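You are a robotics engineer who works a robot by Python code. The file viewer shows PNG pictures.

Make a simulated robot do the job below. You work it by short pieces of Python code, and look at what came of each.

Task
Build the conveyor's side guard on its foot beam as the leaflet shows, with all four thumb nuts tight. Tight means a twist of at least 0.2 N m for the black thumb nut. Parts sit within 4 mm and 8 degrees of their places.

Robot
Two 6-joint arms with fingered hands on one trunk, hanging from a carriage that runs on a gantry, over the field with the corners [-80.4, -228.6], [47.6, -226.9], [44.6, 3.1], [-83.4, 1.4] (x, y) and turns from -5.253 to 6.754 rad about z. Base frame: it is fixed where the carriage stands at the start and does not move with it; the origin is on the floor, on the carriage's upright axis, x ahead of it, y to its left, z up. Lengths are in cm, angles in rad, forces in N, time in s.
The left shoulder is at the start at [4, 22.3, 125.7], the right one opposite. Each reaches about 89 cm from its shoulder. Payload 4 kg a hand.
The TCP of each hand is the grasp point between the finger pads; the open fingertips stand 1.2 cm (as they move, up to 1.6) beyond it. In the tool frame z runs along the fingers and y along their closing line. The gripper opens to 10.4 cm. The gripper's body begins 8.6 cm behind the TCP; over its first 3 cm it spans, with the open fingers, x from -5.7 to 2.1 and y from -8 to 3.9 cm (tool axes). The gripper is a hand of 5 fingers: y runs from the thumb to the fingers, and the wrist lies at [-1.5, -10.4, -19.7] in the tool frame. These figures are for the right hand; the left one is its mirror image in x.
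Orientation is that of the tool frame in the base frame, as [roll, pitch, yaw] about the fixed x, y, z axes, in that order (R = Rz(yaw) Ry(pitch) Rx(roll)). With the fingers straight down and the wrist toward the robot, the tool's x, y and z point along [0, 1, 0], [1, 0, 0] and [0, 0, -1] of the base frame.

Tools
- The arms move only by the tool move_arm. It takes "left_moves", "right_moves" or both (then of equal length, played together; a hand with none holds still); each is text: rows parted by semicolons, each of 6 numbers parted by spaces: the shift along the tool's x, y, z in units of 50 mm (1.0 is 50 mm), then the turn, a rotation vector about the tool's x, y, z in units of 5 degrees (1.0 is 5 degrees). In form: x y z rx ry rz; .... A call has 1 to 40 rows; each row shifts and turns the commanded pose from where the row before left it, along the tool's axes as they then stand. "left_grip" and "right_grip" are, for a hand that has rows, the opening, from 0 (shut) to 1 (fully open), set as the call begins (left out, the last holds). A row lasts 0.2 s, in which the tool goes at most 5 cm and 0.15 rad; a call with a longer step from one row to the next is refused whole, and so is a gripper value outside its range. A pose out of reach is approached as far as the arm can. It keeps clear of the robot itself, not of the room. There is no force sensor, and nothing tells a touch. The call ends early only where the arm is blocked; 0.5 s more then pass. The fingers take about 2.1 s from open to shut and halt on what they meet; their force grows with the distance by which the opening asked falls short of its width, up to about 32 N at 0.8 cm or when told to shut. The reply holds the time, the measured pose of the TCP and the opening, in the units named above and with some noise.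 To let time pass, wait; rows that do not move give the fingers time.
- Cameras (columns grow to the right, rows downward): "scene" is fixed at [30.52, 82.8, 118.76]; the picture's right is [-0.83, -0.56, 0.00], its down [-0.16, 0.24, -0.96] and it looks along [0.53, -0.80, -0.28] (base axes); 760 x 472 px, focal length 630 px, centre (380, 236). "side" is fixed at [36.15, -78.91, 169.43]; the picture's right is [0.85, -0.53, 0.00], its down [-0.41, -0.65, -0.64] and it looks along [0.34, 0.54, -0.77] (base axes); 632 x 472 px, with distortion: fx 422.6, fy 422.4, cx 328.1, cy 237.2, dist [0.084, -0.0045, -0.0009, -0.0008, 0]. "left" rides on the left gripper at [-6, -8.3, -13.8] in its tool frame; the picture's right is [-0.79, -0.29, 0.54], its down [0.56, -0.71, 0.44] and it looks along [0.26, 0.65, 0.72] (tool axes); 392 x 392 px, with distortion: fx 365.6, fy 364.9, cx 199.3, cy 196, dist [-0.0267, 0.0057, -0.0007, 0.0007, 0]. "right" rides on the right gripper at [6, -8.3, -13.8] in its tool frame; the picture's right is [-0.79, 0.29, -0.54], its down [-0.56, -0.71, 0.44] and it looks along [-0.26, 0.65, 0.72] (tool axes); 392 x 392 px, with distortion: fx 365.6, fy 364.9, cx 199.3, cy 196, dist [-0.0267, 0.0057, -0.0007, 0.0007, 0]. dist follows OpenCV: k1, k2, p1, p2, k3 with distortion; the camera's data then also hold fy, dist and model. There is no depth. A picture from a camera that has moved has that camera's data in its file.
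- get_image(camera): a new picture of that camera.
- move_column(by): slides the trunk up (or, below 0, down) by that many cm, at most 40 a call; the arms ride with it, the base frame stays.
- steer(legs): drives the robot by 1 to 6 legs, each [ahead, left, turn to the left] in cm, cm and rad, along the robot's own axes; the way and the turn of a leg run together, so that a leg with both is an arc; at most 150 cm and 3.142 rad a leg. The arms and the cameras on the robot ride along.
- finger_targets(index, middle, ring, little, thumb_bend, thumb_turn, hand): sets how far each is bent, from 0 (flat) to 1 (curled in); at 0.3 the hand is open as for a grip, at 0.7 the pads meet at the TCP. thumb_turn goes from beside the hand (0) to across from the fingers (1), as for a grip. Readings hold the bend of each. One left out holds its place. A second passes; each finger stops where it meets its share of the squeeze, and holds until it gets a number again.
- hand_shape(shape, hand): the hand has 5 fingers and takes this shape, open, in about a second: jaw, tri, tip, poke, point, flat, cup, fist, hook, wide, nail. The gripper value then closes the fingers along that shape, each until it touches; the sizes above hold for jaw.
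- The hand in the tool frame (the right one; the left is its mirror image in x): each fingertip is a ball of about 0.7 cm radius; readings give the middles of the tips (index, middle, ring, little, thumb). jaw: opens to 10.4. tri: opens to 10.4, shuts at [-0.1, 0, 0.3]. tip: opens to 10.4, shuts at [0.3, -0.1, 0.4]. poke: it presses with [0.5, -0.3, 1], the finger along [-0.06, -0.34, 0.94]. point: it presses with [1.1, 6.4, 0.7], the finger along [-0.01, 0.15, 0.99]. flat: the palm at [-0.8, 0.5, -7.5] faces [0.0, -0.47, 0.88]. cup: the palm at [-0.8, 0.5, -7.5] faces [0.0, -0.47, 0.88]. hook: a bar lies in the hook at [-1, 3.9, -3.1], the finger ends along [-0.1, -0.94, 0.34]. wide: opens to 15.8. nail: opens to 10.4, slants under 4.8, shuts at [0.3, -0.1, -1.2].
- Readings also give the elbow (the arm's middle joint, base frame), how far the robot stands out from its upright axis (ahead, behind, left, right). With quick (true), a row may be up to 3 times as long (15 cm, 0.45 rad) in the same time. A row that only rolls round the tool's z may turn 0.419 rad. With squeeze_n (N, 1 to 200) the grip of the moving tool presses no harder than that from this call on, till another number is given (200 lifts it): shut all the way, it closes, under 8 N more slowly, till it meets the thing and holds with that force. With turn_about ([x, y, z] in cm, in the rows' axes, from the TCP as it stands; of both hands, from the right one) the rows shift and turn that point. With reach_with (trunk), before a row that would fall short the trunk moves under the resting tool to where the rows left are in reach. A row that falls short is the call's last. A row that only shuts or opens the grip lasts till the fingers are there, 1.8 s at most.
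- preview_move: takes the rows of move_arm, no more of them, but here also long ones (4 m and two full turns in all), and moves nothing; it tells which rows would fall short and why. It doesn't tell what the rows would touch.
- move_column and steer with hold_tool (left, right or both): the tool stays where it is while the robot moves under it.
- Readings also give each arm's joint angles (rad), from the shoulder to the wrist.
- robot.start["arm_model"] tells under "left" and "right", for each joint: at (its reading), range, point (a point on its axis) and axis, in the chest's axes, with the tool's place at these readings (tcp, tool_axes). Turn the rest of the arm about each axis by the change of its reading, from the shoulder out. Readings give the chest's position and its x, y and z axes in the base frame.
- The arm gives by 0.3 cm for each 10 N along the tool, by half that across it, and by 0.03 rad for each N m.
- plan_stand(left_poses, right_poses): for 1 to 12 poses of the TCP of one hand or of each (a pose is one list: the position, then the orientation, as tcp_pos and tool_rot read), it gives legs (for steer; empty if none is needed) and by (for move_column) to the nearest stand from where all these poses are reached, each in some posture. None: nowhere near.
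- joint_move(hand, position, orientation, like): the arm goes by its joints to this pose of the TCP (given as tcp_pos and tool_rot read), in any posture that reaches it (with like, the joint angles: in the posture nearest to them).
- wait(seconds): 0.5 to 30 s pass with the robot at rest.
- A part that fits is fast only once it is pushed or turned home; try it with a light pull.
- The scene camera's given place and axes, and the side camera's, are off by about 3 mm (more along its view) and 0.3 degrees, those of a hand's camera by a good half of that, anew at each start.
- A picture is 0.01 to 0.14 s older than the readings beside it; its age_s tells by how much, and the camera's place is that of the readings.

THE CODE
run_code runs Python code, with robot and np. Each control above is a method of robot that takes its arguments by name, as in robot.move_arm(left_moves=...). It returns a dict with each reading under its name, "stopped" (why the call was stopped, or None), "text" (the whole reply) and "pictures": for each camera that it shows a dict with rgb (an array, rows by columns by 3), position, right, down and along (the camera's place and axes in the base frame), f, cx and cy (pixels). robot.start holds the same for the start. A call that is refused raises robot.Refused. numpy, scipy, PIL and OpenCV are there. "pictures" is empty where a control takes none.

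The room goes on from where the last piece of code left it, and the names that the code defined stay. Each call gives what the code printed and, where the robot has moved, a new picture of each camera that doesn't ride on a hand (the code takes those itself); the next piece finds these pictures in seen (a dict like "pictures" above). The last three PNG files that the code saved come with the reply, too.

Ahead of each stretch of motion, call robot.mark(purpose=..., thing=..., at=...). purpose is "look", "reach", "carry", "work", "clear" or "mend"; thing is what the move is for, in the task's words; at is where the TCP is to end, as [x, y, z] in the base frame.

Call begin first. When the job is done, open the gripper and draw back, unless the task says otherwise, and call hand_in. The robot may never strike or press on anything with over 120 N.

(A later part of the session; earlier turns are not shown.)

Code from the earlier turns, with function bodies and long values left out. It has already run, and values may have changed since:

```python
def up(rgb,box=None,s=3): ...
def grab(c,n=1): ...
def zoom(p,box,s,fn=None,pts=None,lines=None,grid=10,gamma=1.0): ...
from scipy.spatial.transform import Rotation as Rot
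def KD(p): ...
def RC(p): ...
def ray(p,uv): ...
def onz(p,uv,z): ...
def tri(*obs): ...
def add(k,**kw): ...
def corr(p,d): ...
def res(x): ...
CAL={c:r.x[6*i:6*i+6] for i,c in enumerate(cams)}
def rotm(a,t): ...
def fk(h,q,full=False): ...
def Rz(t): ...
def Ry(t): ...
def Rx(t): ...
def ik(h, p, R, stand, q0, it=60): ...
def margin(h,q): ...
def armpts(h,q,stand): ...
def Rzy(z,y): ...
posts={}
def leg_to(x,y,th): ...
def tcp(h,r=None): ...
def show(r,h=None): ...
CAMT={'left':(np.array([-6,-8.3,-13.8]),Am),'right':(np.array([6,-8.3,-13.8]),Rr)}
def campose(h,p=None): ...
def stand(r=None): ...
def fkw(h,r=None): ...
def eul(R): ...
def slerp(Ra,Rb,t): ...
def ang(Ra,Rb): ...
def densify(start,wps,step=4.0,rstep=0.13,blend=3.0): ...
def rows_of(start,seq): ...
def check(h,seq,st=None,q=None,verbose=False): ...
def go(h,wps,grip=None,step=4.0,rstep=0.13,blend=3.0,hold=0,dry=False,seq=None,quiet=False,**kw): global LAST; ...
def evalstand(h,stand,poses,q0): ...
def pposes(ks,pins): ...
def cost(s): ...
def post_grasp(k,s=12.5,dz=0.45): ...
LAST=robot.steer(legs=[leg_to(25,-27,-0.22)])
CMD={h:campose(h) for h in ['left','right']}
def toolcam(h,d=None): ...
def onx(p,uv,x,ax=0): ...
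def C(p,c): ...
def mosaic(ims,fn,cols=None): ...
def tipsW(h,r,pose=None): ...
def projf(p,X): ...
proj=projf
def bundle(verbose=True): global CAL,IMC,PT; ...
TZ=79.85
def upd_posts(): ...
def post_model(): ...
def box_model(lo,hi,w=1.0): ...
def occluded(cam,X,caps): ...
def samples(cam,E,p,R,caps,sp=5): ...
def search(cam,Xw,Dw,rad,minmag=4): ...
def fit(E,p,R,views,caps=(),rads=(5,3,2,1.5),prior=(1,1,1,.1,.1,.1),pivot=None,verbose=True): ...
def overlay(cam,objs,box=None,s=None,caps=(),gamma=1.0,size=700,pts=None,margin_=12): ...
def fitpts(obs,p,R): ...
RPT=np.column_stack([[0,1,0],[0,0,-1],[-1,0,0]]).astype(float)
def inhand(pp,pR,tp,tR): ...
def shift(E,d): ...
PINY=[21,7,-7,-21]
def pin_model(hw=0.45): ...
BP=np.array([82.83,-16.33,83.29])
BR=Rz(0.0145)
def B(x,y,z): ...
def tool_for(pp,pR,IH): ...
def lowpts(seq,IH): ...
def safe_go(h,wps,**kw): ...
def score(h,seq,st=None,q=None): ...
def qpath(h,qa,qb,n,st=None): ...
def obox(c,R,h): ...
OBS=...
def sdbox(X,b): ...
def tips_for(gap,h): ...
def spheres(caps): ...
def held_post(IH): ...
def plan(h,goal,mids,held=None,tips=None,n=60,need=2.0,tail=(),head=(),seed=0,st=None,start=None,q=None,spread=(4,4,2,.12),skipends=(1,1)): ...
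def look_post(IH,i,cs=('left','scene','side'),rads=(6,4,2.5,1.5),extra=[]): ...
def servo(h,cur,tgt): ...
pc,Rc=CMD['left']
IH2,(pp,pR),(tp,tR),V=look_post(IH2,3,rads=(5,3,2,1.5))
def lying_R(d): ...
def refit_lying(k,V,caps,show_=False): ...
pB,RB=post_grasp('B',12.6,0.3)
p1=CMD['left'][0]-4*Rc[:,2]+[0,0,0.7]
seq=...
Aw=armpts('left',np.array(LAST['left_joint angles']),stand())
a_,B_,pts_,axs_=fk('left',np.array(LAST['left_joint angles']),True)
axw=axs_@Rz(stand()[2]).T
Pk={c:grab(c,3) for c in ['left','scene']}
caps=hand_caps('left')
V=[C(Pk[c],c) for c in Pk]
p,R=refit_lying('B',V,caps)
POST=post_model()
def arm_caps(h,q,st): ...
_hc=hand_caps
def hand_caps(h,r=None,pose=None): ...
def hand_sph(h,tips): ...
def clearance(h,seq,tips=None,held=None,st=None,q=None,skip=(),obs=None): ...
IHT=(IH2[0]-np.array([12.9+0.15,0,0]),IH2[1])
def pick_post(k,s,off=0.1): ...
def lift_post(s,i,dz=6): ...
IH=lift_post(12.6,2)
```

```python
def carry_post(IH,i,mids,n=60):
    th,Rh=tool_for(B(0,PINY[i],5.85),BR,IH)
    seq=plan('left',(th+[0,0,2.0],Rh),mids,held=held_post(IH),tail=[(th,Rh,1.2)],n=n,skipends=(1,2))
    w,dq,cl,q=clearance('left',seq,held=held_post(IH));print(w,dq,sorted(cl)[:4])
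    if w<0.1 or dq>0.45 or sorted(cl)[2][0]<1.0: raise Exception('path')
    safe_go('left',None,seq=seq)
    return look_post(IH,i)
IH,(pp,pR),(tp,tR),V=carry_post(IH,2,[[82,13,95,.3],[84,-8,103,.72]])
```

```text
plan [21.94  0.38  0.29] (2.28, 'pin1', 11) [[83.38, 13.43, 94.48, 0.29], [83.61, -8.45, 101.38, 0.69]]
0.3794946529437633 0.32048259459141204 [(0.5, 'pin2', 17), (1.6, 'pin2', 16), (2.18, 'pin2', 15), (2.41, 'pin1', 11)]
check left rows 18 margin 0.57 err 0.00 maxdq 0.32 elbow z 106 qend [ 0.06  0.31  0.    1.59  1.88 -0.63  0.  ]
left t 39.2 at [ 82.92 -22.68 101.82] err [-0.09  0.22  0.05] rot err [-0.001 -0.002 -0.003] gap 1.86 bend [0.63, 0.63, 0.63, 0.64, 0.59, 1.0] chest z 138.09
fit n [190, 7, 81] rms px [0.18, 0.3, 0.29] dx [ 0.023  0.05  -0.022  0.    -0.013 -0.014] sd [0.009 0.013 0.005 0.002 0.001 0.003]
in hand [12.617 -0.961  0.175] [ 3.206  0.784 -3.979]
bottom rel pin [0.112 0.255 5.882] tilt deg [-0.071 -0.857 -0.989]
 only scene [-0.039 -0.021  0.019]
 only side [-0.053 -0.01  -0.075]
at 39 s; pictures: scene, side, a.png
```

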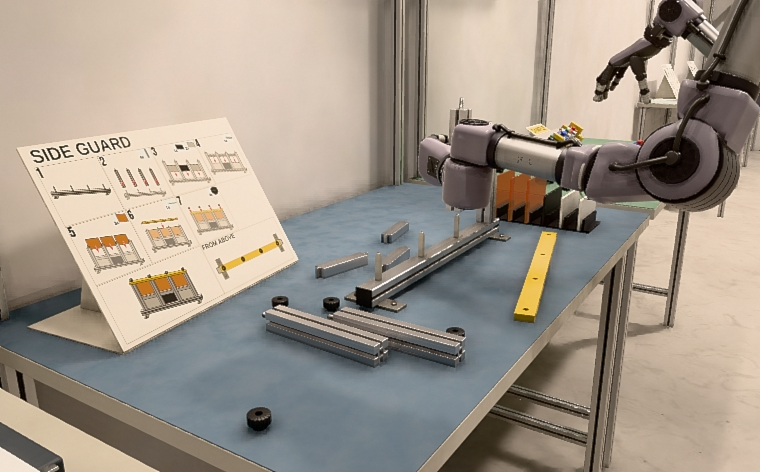

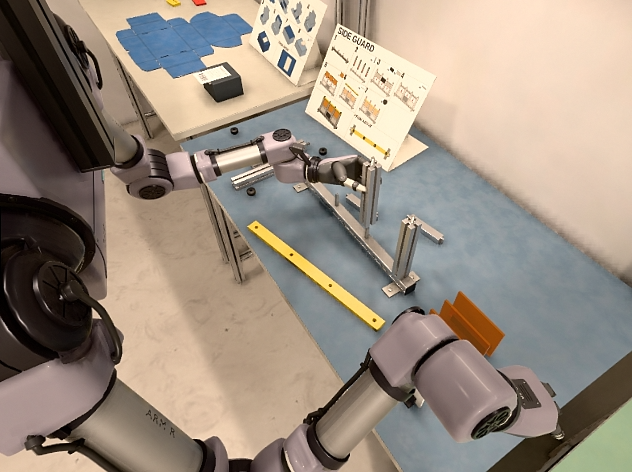

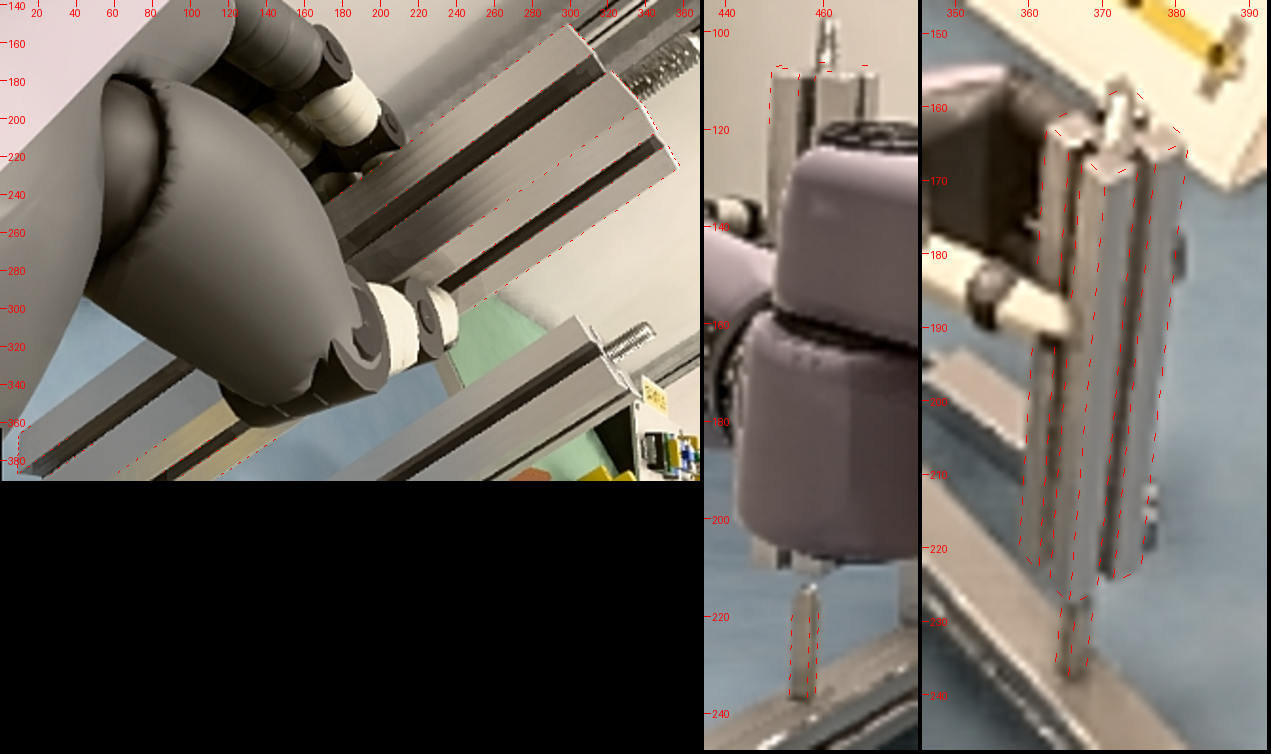

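```python
def insert_post(IH,i,pp,pR):
    e=BR.T@(pp-B(0,PINY[i],0));ex,ey=0.2*e[0],0.25*e[1]
    w1=servo('left',(pp,pR),(B(ex,PINY[i]+ey,5.35),BR));w2=servo('left',(pp,pR),(B(ex,PINY[i]+ey,3.5),BR))
    go('left',None,seq=[w1]+densify(w1,[w2],step=0.5))
    IH2,(pp,pR),(tp,tR),V=look_post(IH,i,rads=(4,2.5,1.5))
    e=BR.T@(pp-B(0,PINY[i],0))
    if e[2]>3.8 or np.abs(e[:2]).max()>0.2: raise Exception('not entered')
    w=servo('left',(pp,pR),(B(0,PINY[i],-0.15),BR))
    go('left',[w],step=0.8,hold=1)
    return look_post(IH2,i,rads=(5,3,2,1.5))
IH,(pp,pR),(tp,tR),V=insert_post(IH,2,pp,pR)
```

```text
check left rows 5 margin 0.69 err 0.00 maxdq 0.04 elbow z 105 qend [ 0.07  0.29  0.    1.52  1.92 -0.64 -0.08]
left t 40.7 at [ 83.09 -23.06  99.41] err [-0.02  0.05  0.03] rot err [-0.001 -0.005 -0.004] gap 1.86 bend [0.63, 0.63, 0.63, 0.64, 0.59, 1.0] chest z 138.09
fit n [184, 7, 84] rms px [0.19, 0.14, 0.25] dx [-0.008  0.011 -0.002  0.005  0.004  0.002] sd [0.009 0.013 0.006 0.002 0.001 0.003]
in hand [12.613 -1.015  0.098] [ 3.123  1.094 -4.207]
bottom rel pin [ 0.07  -0.031  3.472] tilt deg [0.322 0.089 0.024]
 only scene [ 0.004  0.005 -0.022]
 only side [-0.047 -0.019 -0.091]
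check left rows 6 margin 0.68 err 0.00 maxdq 0.04 elbow z 105 qend [ 0.11  0.28  0.    1.34  2.08 -0.71 -0.28]
left t 42.1 at [ 82.98 -22.94  96.21] err [-0.05  0.07  0.45] rot err [-0.004  0.001 -0.006] gap 1.85 bend [0.63, 0.63, 0.63, 0.63, 0.59, 1.0] chest z 138.11
fit n [192, 15, 78] rms px [0.2, 0.2, 0.35] dx [ 0.044 -0.046  0.026  0.004  0.    -0.004] sd [0.01  0.014 0.006 0.002 0.001 0.003]
in hand [12.59  -0.971  0.098] [ 3.366  1.322 -4.21 ]
bottom rel pin [-0.053 -0.022  0.299] tilt deg [ 0.022  0.327 -0.32 ]
 only scene [ 0.023  0.018 -0.029]
 only side [-0.026 -0.098 -0.109]
at 42 s; pictures: scene, side, a.png
```

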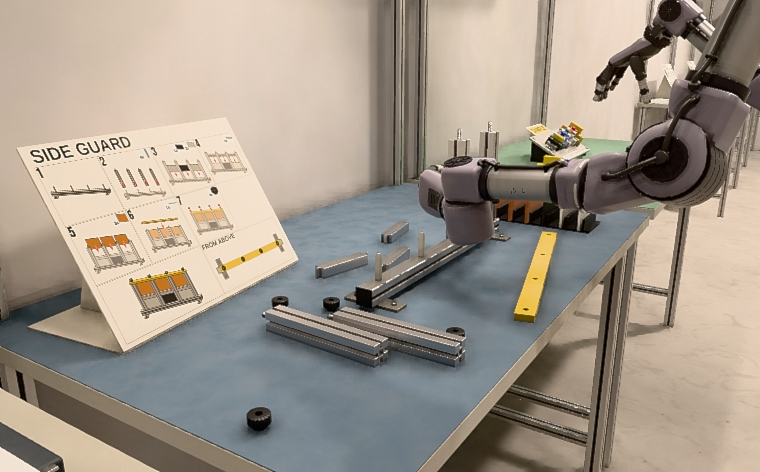

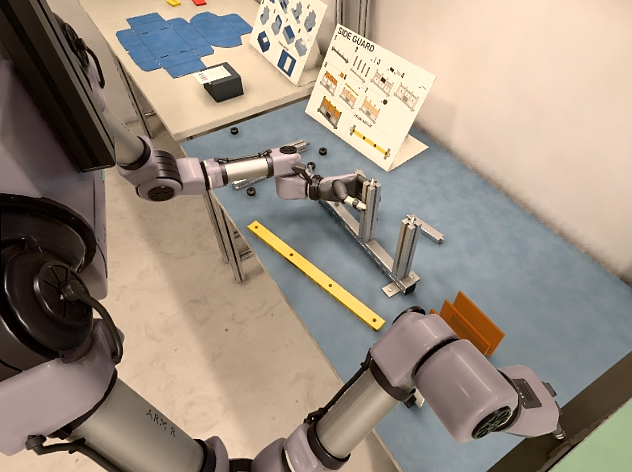

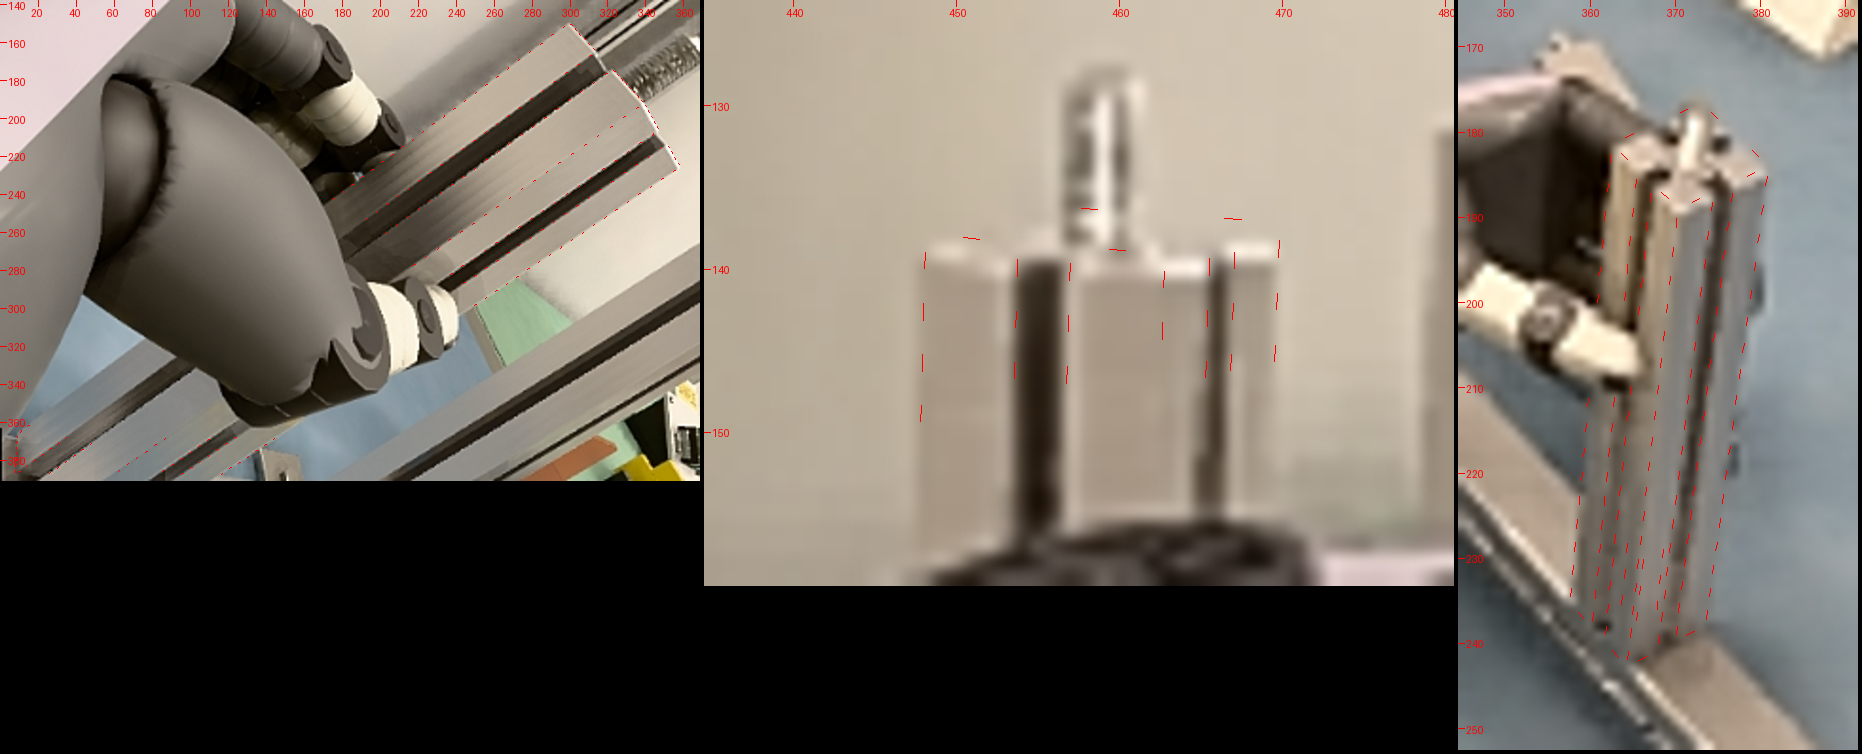

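```python
Sx=C(grab('scene',6),'scene');Dx=C(grab('side',6),'side')
def col_edge(cam,u0,u1,v0,v1):
    pr=cam['rgb'][v0:v1,u0:u1+1].astype(float).mean((1,2));return np.c_[np.arange(v0,v1),pr].round(0).T
for i,(u0,u1,v0,v1) in {3:(489,492,127,137),2:(459,462,135,145)}.items():
    print(i,proj(Sx,[B(-1.5,PINY[i]+1.5,19.22),B(-0.6,PINY[i]+1.5,19.22)]));print(col_edge(Sx,u0,u1,v0,v1))
print(campose('left')[0],tcp('left')[0],fkw('left')[0])
for i in (2,3):
    p,R=fit(POST,B(0,PINY[i],0),BR,[Sx,Dx],hand_caps('left'),rads=(2,1.5),prior=(.3,.3,.3,.02,.02,.05));print(BR.T@(p-B(0,PINY[i],0)))
mosaic([zoom(Sx,(440,115,505,155),14,grid=5),zoom(Dx,(350,215,425,295),9,grid=5)],'a.png')
```

```text
3 [[493.126 132.409]
 [488.956 132.102]]
[[127. 128. 129. 130. 131. 132. 133. 134. 135. 136.]
 [186. 188. 198. 188. 182. 226. 151. 146. 148. 148.]]
2 [[462.981 140.76 ]
 [458.526 140.39 ]]
[[135. 136. 137. 138. 139. 140. 141. 142. 143. 144.]
 [190. 192. 204. 194. 179. 188. 152. 151. 152. 152.]]
[ 82.975 -22.937  96.21 ] [ 83.01 -22.95  96.13] [ 83.119 -23.041  96.149]
fit n [12, 78] rms px [0.14, 0.21] dx [-0.092 -0.164  0.001 -0.006  0.011 -0.009] sd [0.099 0.105 0.045 0.006 0.006 0.02 ]
[-0.094 -0.162  0.001]
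fit n [35, 76] rms px [0.22, 0.13] dx [-0.003 -0.079 -0.08  -0.002  0.001  0.019] sd [0.076 0.067 0.05  0.004 0.005 0.017]
[-0.004 -0.079 -0.08 ]
at 42 s; pictures: a.png
```

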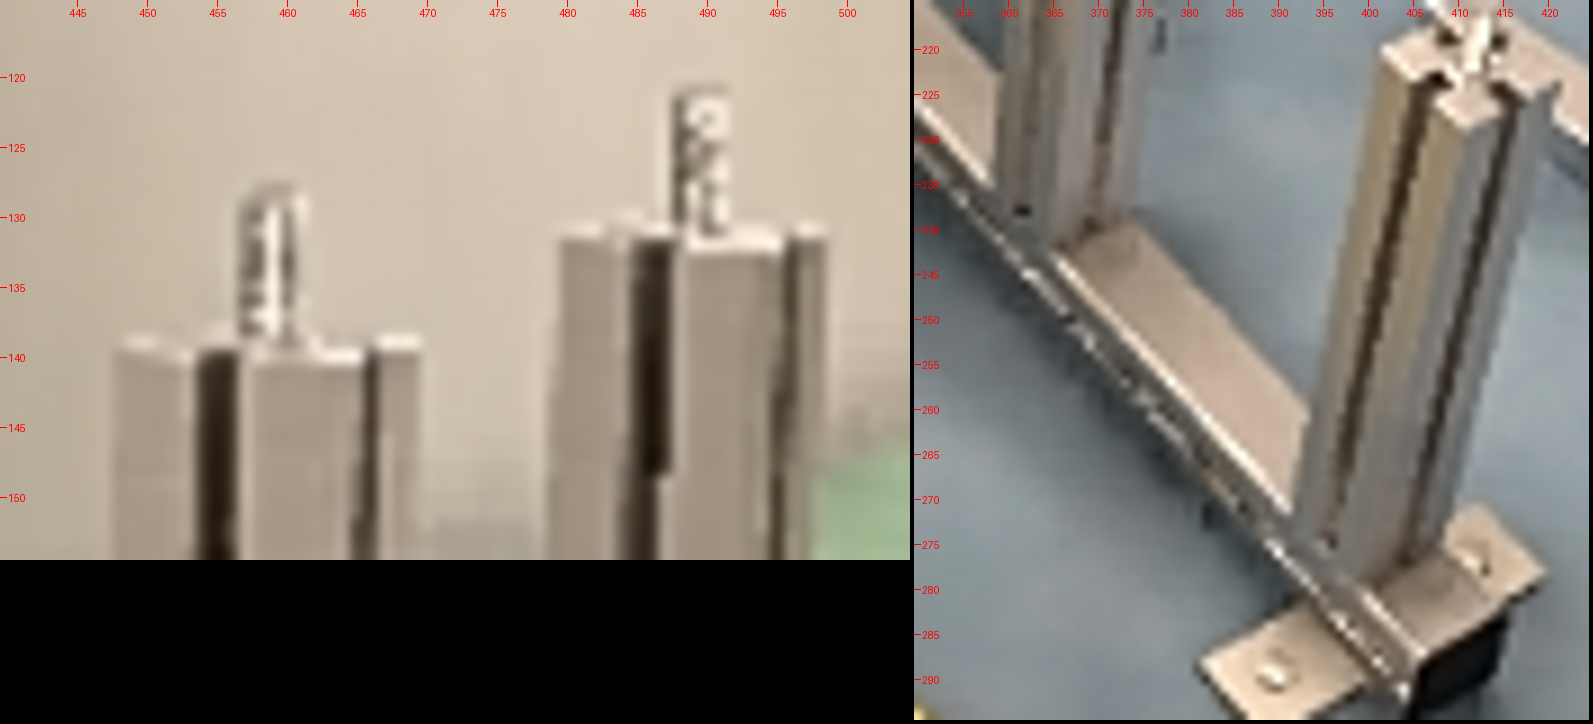

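```python
def fused(h,p=None):
    a,A=campose(h,p);b,Bm=tcp(h);c,Cm=fkw(h)
    return 0.45*a+0.4*b+0.15*c,Rot.from_matrix([A,Bm,Cm]).mean([.45,.4,.15]).as_matrix()
def hcam(h,n=3):
    p=grab(h,n);tp,tR=fused(h,p);q=dict(p);q['position']=tp+tR@CAMT[h][0];q['right'],q['down'],q['along']=CAMT[h][1]@tR.T
    q['raw']=dict(q);q['cam']=h
    return corr(q,CAL[h]),(tp,tR)
def release_and_next(i,k,s,mids,grip=0.45):
    pc,Rc=CMD['left']
    OBS['P%d'%i]=obox(B(0,PINY[i],10.7),BR,(1.5,1.5,10.7))
    robot.mark(purpose='clear',thing='post',at=(pc+[0,4,1]).tolist())
    go('left',[(pc+[0,0,0.25],Rc)],grip=grip,hold=3)
    pB,RB=post_grasp(k,s,0.22)
    p1=CMD['left'][0]-4*Rc[:,2]+[0,0,0.7]
    seq=plan('left',(pB+[0,0,6.5],RB),mids,head=[(p1,Rc,2.5)],tail=[(pB+[0,0,4],RB,2)],skipends=(2,1),n=80)
    w,dq,cl,q=clearance('left',seq);print(w,dq,sorted(cl)[:4])
    if w<0.1 or dq>0.45 or sorted(cl)[2][0]<1.0: raise Exception('path')
    robot.mark(purpose='reach',thing='post',at=pB.tolist())
    safe_go('left',None,seq=seq)
    cl_,pose=hcam('left');V=[cl_,C(grab('scene',3),'scene')];caps=hand_caps('left',pose=pose)
    p,R=refit_lying(k,V,caps)
    mosaic([overlay(v,[(POST,p,R)],caps=caps) for v in V],'a.png')
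release_and_next(2,'C',13.0,[[84,-5,99,.3],[84,12,94,.72]])
```

```text
check left rows 4 margin 0.69 err 0.00 maxdq 0.01 elbow z 106 qend [ 0.11  0.28  0.    1.35  2.07 -0.7  -0.27]
left t 43.4 at [ 82.84 -22.9   95.93] err [-0.18  0.11 -0.08] rot err [ 0.     0.003 -0.005] gap 4.35 bend [0.52, 0.52, 0.53, 0.51, 0.55, 1.0] chest z 138.09
plan [21.78  0.3   0.32] (2.1, 'pin0', 8) [[85.99, -5.94, 95.38, 0.24], [86.14, 9.02, 91.42, 0.63]]
0.30331817352724344 0.3253165268673393 [(0.76, 'P2', 0), (1.44, 'postD', 18), (2.22, 'pin0', 8), (2.26, 'pin0', 7)]
check left rows 19 margin 0.57 err 0.00 maxdq 0.33 elbow z 106 qend [ 0.42  0.43  0.    0.89 -0.26 -1.36  1.64]
left t 47.7 at [83.91 21.37 85.41] err [ 0.22 -0.01 -0.16] rot err [-0.005 -0.003 -0.005] gap 4.67 bend [0.52, 0.52, 0.52, 0.52, 0.52, 1.0] chest z 138.09
fit n [171, 145] rms px [0.27, 0.24] dx [ 0.056 -0.046 -0.043 -0.     0.     0.006] sd [0.008 0.007 0.008 0.002 0.001 0.001]
C moved [ 0.054 -0.105 -0.043] 0.33839607443389913
at 48 s; pictures: scene, side, a.png
```

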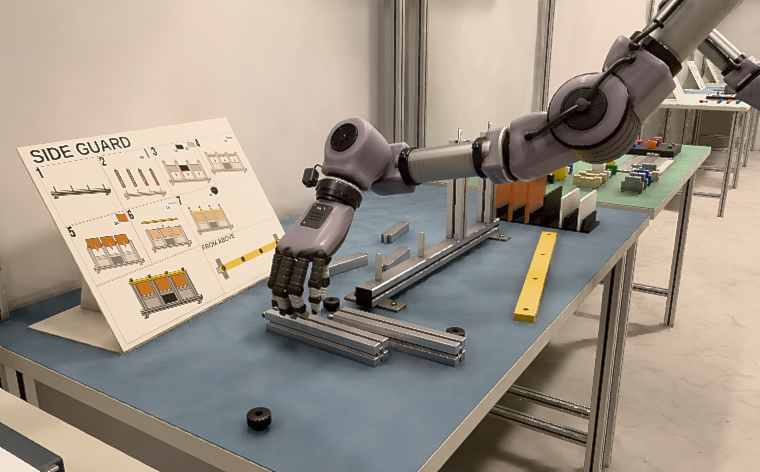

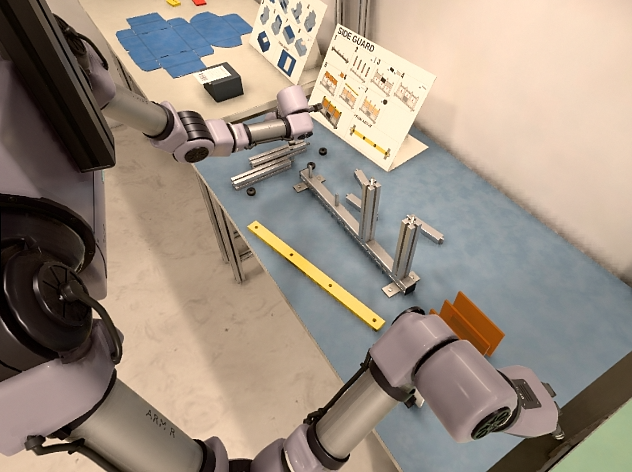

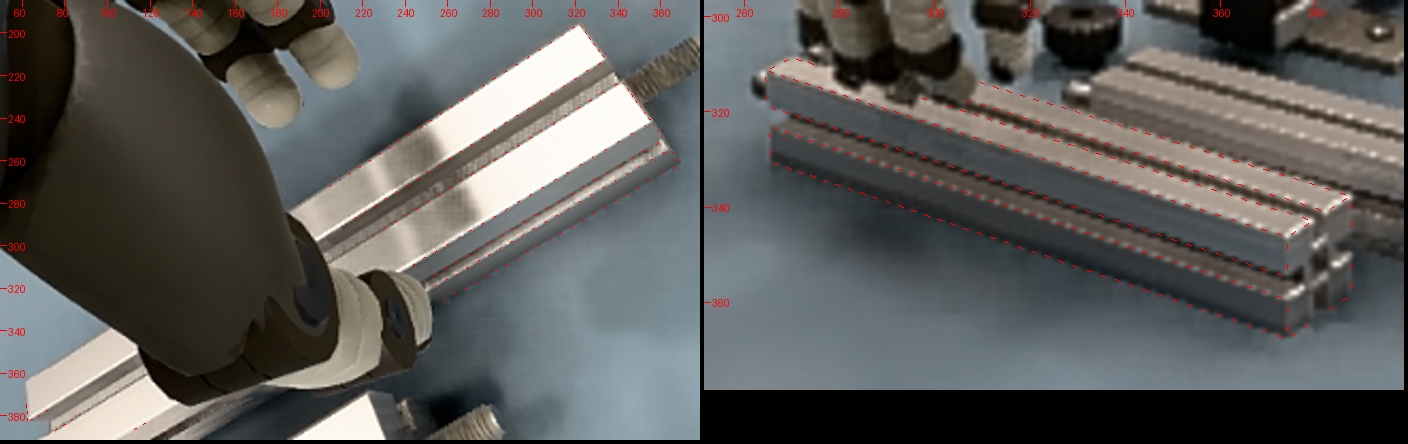

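```python
SHOTS=[]
def look_post(IH,i,rads=(6,4,2.5,1.5)):
    cl,(tp,tR)=hcam('left',3);cs=('left','scene','side')
    caps=hand_caps('left',pose=(tp,tR))+hand_caps('right')
    V=[cl,C(grab('scene',4),'scene'),C(grab('side',4),'side')]
    pp,pR=fit(POST,tp+tR@IH[0],tR@IH[1],V,caps,rads=rads,pivot=(0,0,12),prior=(.5,.5,.5,.05,.05,.05))
    IH2=inhand(pp,pR,tp,tR);SHOTS.append((V,caps,[(POST,pp,pR)]))
    print('in hand',IH2[0],np.degrees(Rot.from_matrix(IH2[1]@RPT.T).as_rotvec()))
    print('bottom rel pin',BR.T@(pp-B(0,PINY[i],0)),'tilt deg',np.degrees(Rot.from_matrix(BR.T@pR).as_rotvec()))
    mosaic([overlay(v,[(POST,pp,pR)]+([] if c=='left' else [(pin_model(.39)[4*i:4*i+4],BP,BR)]),caps=caps,size=650) for v,c in zip(V,cs)],'a.png')
    return IH2,(pp,pR),(tp,tR),V
pick_post('C',13.0,off=0.15)
IH=lift_post(13.0,1)
```

```text
check left rows 3 margin 0.62 err 0.00 maxdq 0.09 elbow z 111 qend [ 0.49  0.39  0.    0.65 -0.32 -1.2   1.7 ]
left t 48.6 at [83.74 21.53 81.56] err [-0.    0.03 -0.01] rot err [ 0.002  0.002 -0.001] gap 4.67 bend [0.52, 0.52, 0.52, 0.52, 0.52, 1.0] chest z 138.09
check left rows 5 margin 0.62 err 0.00 maxdq 0.01 elbow z 111 qend [ 0.49  0.39  0.    0.66 -0.33 -1.2   1.7 ]
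left t 50.1 at [83.95 21.33 81.7 ] err [ 0.2  -0.03  0.13] rot err [ 0.001  0.002 -0.007] gap 2.27 bend [0.62, 0.62, 0.63, 0.63, 0.59, 1.0] chest z 138.09
check left rows 4 margin 0.58 err 0.00 maxdq 0.11 elbow z 111 qend [ 0.4   0.44  0.    0.98 -0.24 -1.43  1.62]
left t 51.5 at [83.93 21.36 87.59] err [ 0.19 -0.    0.02] rot err [ 0.003  0.    -0.003] gap 1.88 bend [0.62, 0.63, 0.64, 0.65, 0.59, 1.0] chest z 138.09
fit n [169, 106] rms px [0.3, 0.23] dx [-0.05  -0.202  0.106  0.092 -0.031 -0.027] sd [0.007 0.008 0.011 0.003 0.001 0.001]
in hand [13.09  -0.81   0.359] [-2.911 -0.293 -2.777]
at 52 s; pictures: scene, side, a.png
```

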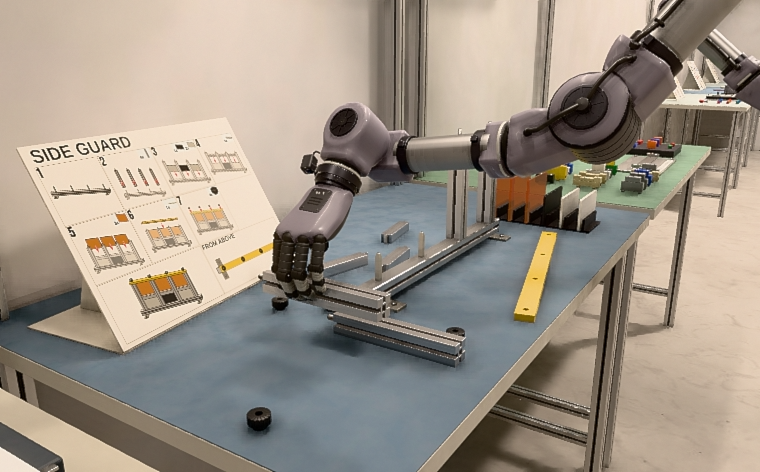

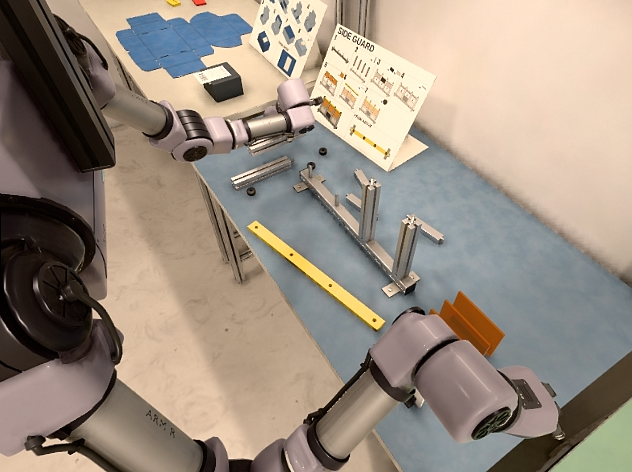

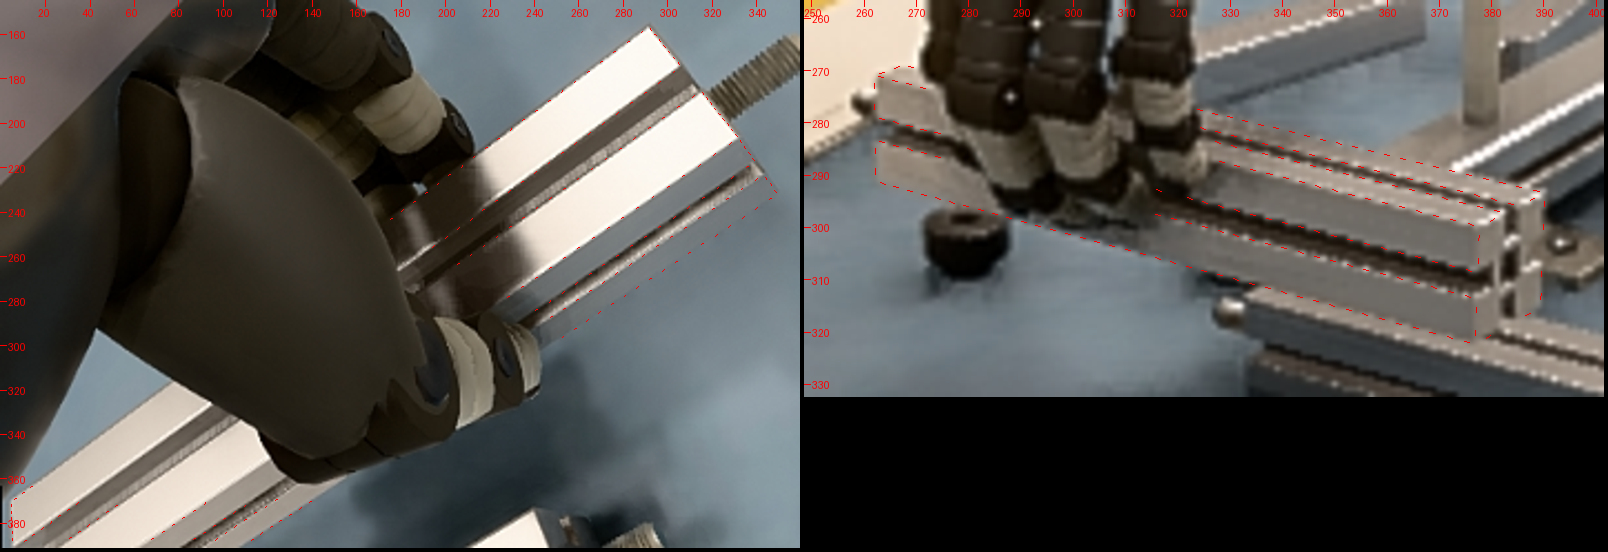

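```python
IH,(pp,pR),(tp,tR),V=carry_post(IH,1,[[86,11,94,.33],[86,-1,101,.72]],n=100)
```

```text
plan [18.91  0.28  0.34] (2.27, 'pin0', 11) [[84.67, 15.25, 90.2, 0.1], [84.72, 1.98, 101.91, 0.68]]
0.28167570827869737 0.3324856992558741 [(0.5, 'pin1', 18), (1.58, 'pin1', 17), (2.06, 'pin1', 16), (2.29, 'pin0', 11)]
check left rows 19 margin 0.52 err 0.00 maxdq 0.33 elbow z 109 qend [ 0.08  0.67  0.    1.37  2.34 -0.86 -0.17]
left t 55.8 at [ 82.79  -8.9  102.4 ] err [-0.13  0.16  0.14] rot err [-0.005  0.005 -0.002] gap 1.81 bend [0.63, 0.63, 0.63, 0.64, 0.6, 1.0] chest z 138.09
fit n [176, 8, 80] rms px [0.26, 0.54, 0.29] dx [ 0.067  0.013 -0.033  0.088  0.015 -0.082] sd [0.009 0.018 0.008 0.003 0.002 0.003]
in hand [13.076 -0.925 -0.72 ] [ 1.879  4.66  -3.709]
bottom rel pin [-0.179  1.157  6.008] tilt deg [ 4.856  1.061 -4.759]
at 56 s; pictures: scene, side, a.png
```

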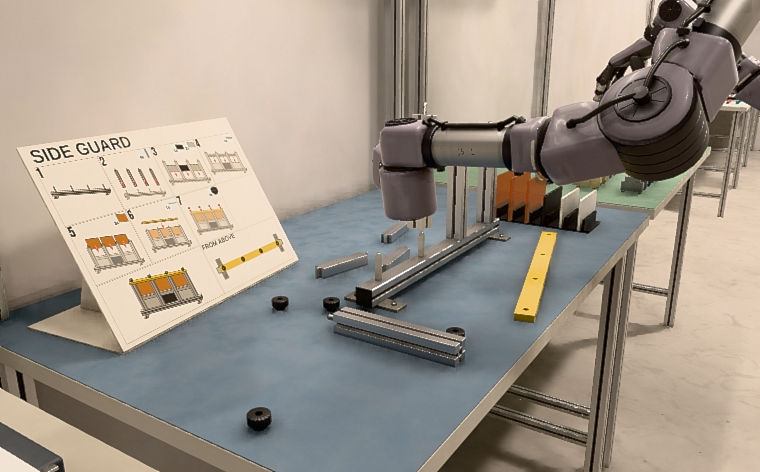

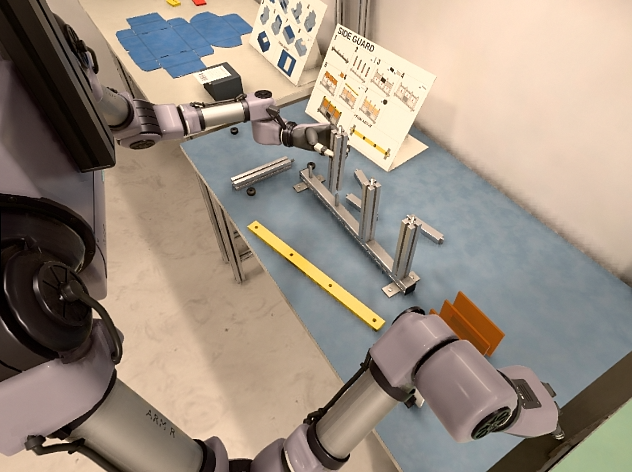

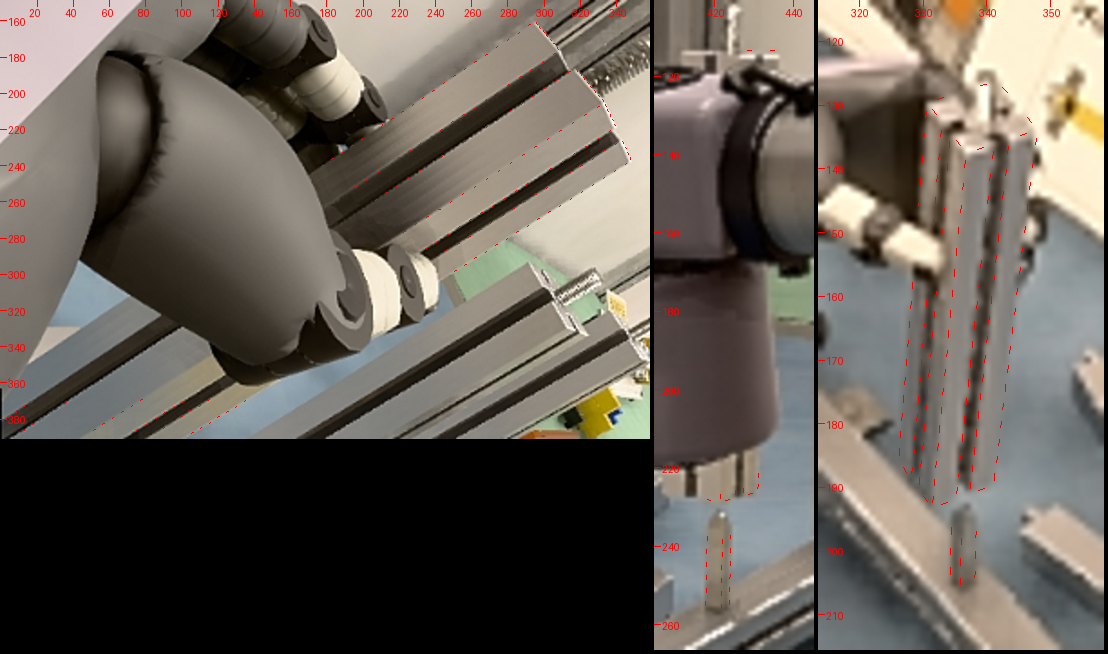

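```python
w1=servo('left',(pp,pR),(B(0,PINY[1],5.6),BR))
go('left',[w1],step=0.6,rstep=0.05)
IH,(pp,pR),(tp,tR),V=look_post(IH,1)
```

```text
check left rows 3 margin 0.37 err 0.00 maxdq 0.05 elbow z 111 qend [ 0.05  0.64  0.    1.34  2.49 -0.82 -0.29]
left t 56.9 at [ 82.88  -8.93 101.95] err [-0.    0.16  0.07] rot err [ 0.003  0.002 -0.008] gap 1.81 bend [0.63, 0.63, 0.64, 0.65, 0.6, 1.0] chest z 138.09
fit n [176, 24, 82] rms px [0.17, 0.41, 0.27] dx [-0.024  0.037  0.004  0.011  0.005  0.003] sd [0.01  0.016 0.007 0.003 0.002 0.003]
in hand [13.053 -0.999 -0.887] [ 1.715  5.283 -3.96 ]
bottom rel pin [0.002 0.272 5.535] tilt deg [ 1.071  0.142 -0.144]
at 57 s; pictures: scene, side, a.png
```

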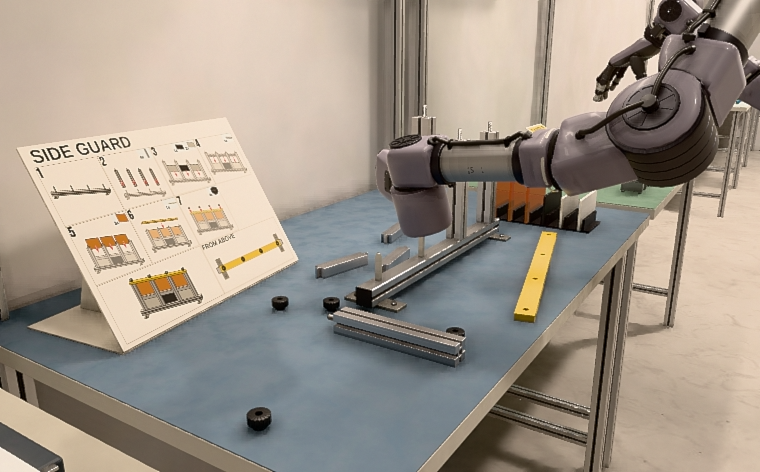

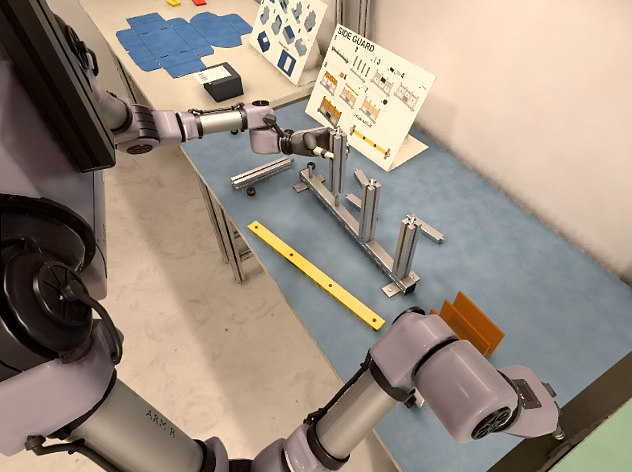

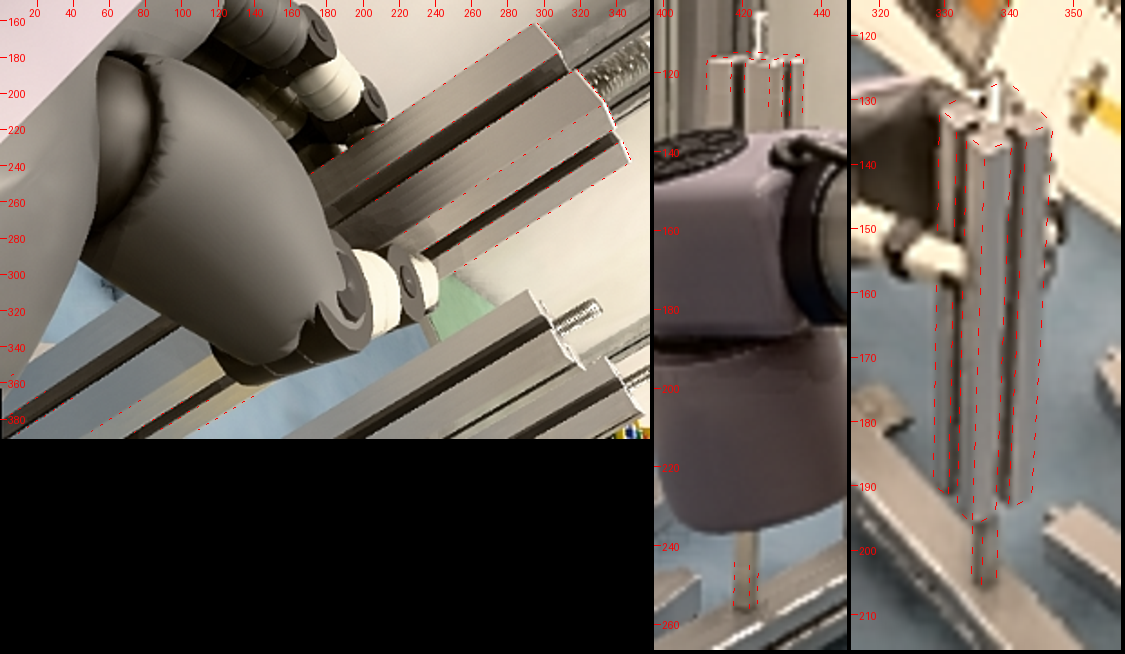

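```python
wf=servo('left',(pp,pR),(B(0,PINY[1],-0.2),BR))
w,dq,cl,q=clearance('left',[wf]);print(w,cl,q)
if cl[0][0]>0.8 and w>0.1:
    IH,(pp,pR),(tp,tR),V=insert_post(IH,1,pp,pR)
```

```text
0.37352223196062795 [(2.18, 'pin0', 0)] [ 0.153  0.541  0.     1.034  2.489 -1.008 -0.448]
check left rows 5 margin 0.35 err 0.00 maxdq 0.03 elbow z 110 qend [ 0.08  0.6   0.    1.23  2.51 -0.89 -0.36]
left t 58.3 at [82.83 -8.97 99.96] err [-0.02  0.09  0.11] rot err [-0.001 -0.003 -0.004] gap 1.8 bend [0.63, 0.63, 0.63, 0.64, 0.6, 1.0] chest z 138.09
fit n [173, 34, 82] rms px [0.17, 0.38, 0.25] dx [-0.002  0.015 -0.01   0.001 -0.006 -0.002] sd [0.011 0.017 0.007 0.003 0.002 0.003]
in hand [13.065 -0.933 -0.912] [ 1.825  5.331 -3.641]
bottom rel pin [0.061 0.016 3.521] tilt deg [-0.22  -0.486  0.072]
check left rows 6 margin 0.36 err 0.00 maxdq 0.04 elbow z 109 qend [ 0.15  0.54  0.    1.04  2.48 -1.   -0.43]
left t 59.7 at [82.83 -9.03 96.64] err [-0.06  0.09  0.47] rot err [-0.006 -0.002 -0.006] gap 1.8 bend [0.63, 0.63, 0.63, 0.64, 0.6, 1.0] chest z 138.12
fit n [167, 40, 78] rms px [0.17, 0.26, 0.27] dx [ 0.026 -0.032  0.034  0.003  0.002 -0.   ] sd [0.011 0.017 0.007 0.003 0.002 0.003]
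in hand [13.031 -0.928 -0.914] [ 1.825  5.513 -3.749]
bottom rel pin [ 0.011 -0.133  0.219] tilt deg [-0.125  0.056 -0.079]
at 60 s; pictures: scene, side, a.png
```

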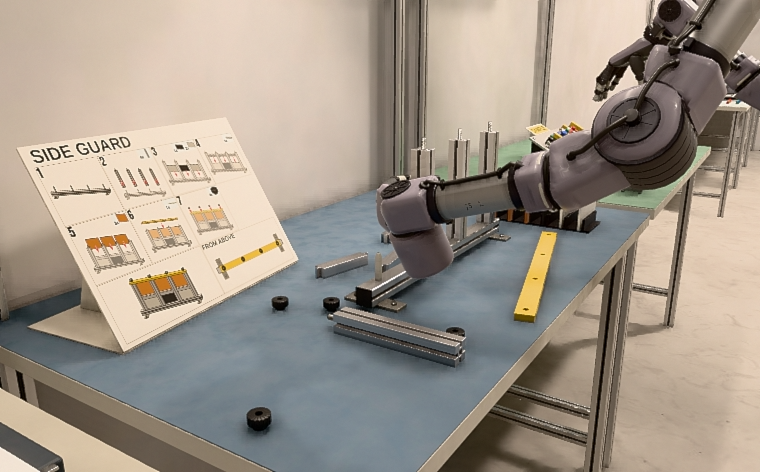

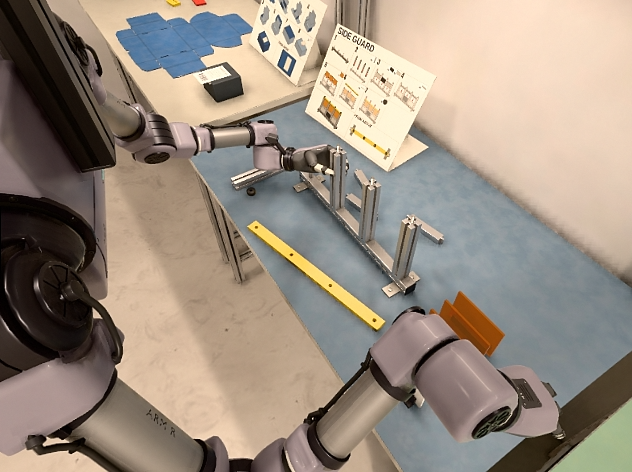

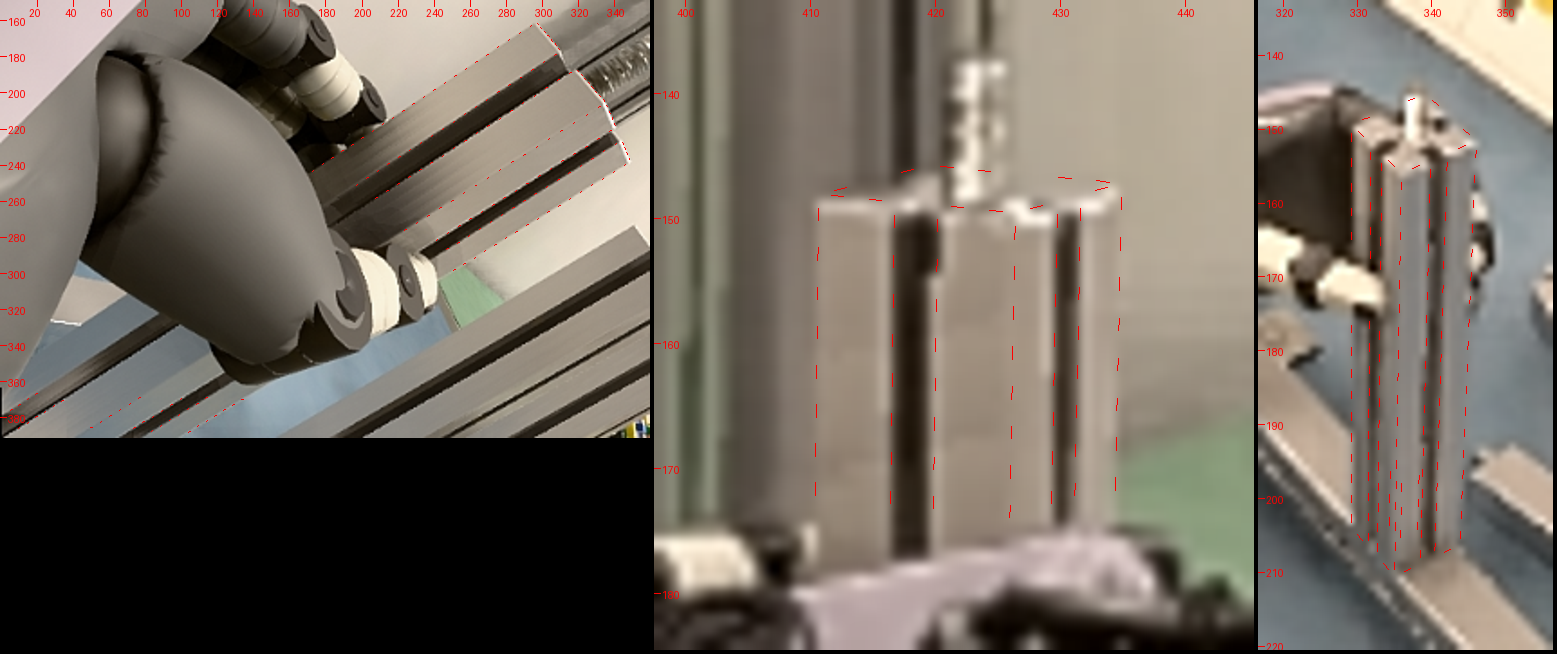

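```python
OBS['P1']=obox(B(0,PINY[1],10.7),BR,(1.5,1.5,10.7))
pD,RD=post_grasp('D',12.6,0.22)
qD,e=ik('left',pD+[0,0,6],RD,stand(),np.array([0.3,0.5,0,1,-0.2,-1.4,1.6]));print(qD,e)
IHx=(IHT[0]+[12.6,0,0],IHT[1])
th,Rh=tool_for(B(0,PINY[0],5.85),BR,IHx)
for dz in (2,0,-6):
    print(ik('left',th+[0,0,dz],Rh,stand(),np.array([0.15,0.8,0,1,2.5,-1,-.4])))
ob=OBS.pop('postD')
seq=plan('left',(th+[0,0,2.0],Rh),[[84,14,92,.3],[87,8,100,.7]],held=held_post(IHx),tail=[(th,Rh,1.2)],n=200,skipends=(1,2),start=(pD+[0,0,6],RD),q=qD,tips=tips_for(2,'left'))
w,dq,cl,q=clearance('left',seq,held=held_post(IHx),q=qD);print(w,dq,sorted(cl)[:4]);check('left',seq,q=qD,verbose=True)
OBS['postD']=ob
```

```text
[ 0.086  0.407  0.     1.459 -0.23  -1.675  1.74 ] 9.803267991473545e-06
(array([ 0.076,  0.878,  0.   ,  1.049,  2.701, -1.089, -0.367]), np.float64(0.0008839351142538688))
(array([ 0.125,  0.832,  0.   ,  0.955,  2.653, -1.148, -0.392]), np.float64(2.84961550011725e-05))
(array([ 0.487,  0.691,  0.   ,  0.3  ,  2.415, -1.485, -0.59 ]), np.float64(0.011748143707838386))
plan [21.14  0.16  0.34] (2.49, 'pin0', 14) [[85.38, 18.43, 92.25, 0.49], [86.92, 11.94, 97.86, 0.73]]
0.1855084907756699 0.34443563363821905 [(0.5, 'pin0', 18), (1.56, 'pin0', 17), (1.57, 'pin0', 16), (1.75, 'pin0', 15)]
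[76.1 16.6 88.1] [ 0.04  0.47  0.    1.53 -0.12 -1.59  1.74] 0.0
[77.3 16.8 88.7] [-0.01  0.54  0.    1.58 -0.   -1.49  1.75] 0.0
[78.6 17.1 89.2] [-0.06  0.61  0.    1.61  0.11 -1.37  1.76] 0.0
[79.8 17.3 89.8] [-0.1   0.68  0.    1.62  0.23 -1.22  1.76] 0.0
[81.1 17.6 90.3] [-0.14  0.75  0.    1.61  0.34 -1.06  1.75] 0.0
[82.3 17.8 90.9] [-0.16  0.8   0.    1.58  0.45 -0.9   1.7 ] 0.0
[83.6 18.1 91.4] [-0.17  0.84  0.    1.53  0.6  -0.75  1.6 ] 0.0
[84.7 18.  92.1] [-0.16  0.87  0.    1.48  0.78 -0.62  1.45] 0.0
[85.5 17.3 93.1] [-0.15  0.9   0.    1.46  1.01 -0.53  1.26] 0.0
[86.  16.  94.3] [-0.14  0.93  0.    1.44  1.28 -0.47  1.02] 0.0
[86.3 14.4 95.7] [-0.12  0.96  0.    1.41  1.61 -0.45  0.73] 0.0
[86.5 12.9 97. ] [-0.08  0.97  0.    1.35  1.95 -0.49  0.41] 0.0
[86.3 11.4 98.3] [-0.05  0.97  0.    1.28  2.23 -0.58  0.14] 0.0
[85.6  9.9 99.6] [-0.02  0.96  0.    1.21  2.42 -0.69 -0.06] 0.0
[ 84.6   8.4 100.9] [ 0.    0.94  0.    1.16  2.56 -0.81 -0.2 ] 0.0
[ 83.7   6.9 102.2] [ 0.03  0.92  0.    1.11  2.64 -0.94 -0.29] 0.0
[ 83.    5.8 102.8] [ 0.1   0.87  0.    1.    2.66 -1.1  -0.36] 0.0
[ 82.5   5.1 102.8] [ 0.1   0.86  0.    1.    2.68 -1.12 -0.38] 0.0
[ 82.5   5.1 101.8] [ 0.12  0.83  0.    0.95  2.65 -1.15 -0.39] 0.0
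check left rows 19 margin 0.19 err 0.00 maxdq 0.34 elbow z 108 qend [ 0.12  0.83  0.    0.95  2.65 -1.15 -0.39]
at 60 s; pictures: none, as the robot has not moved
```

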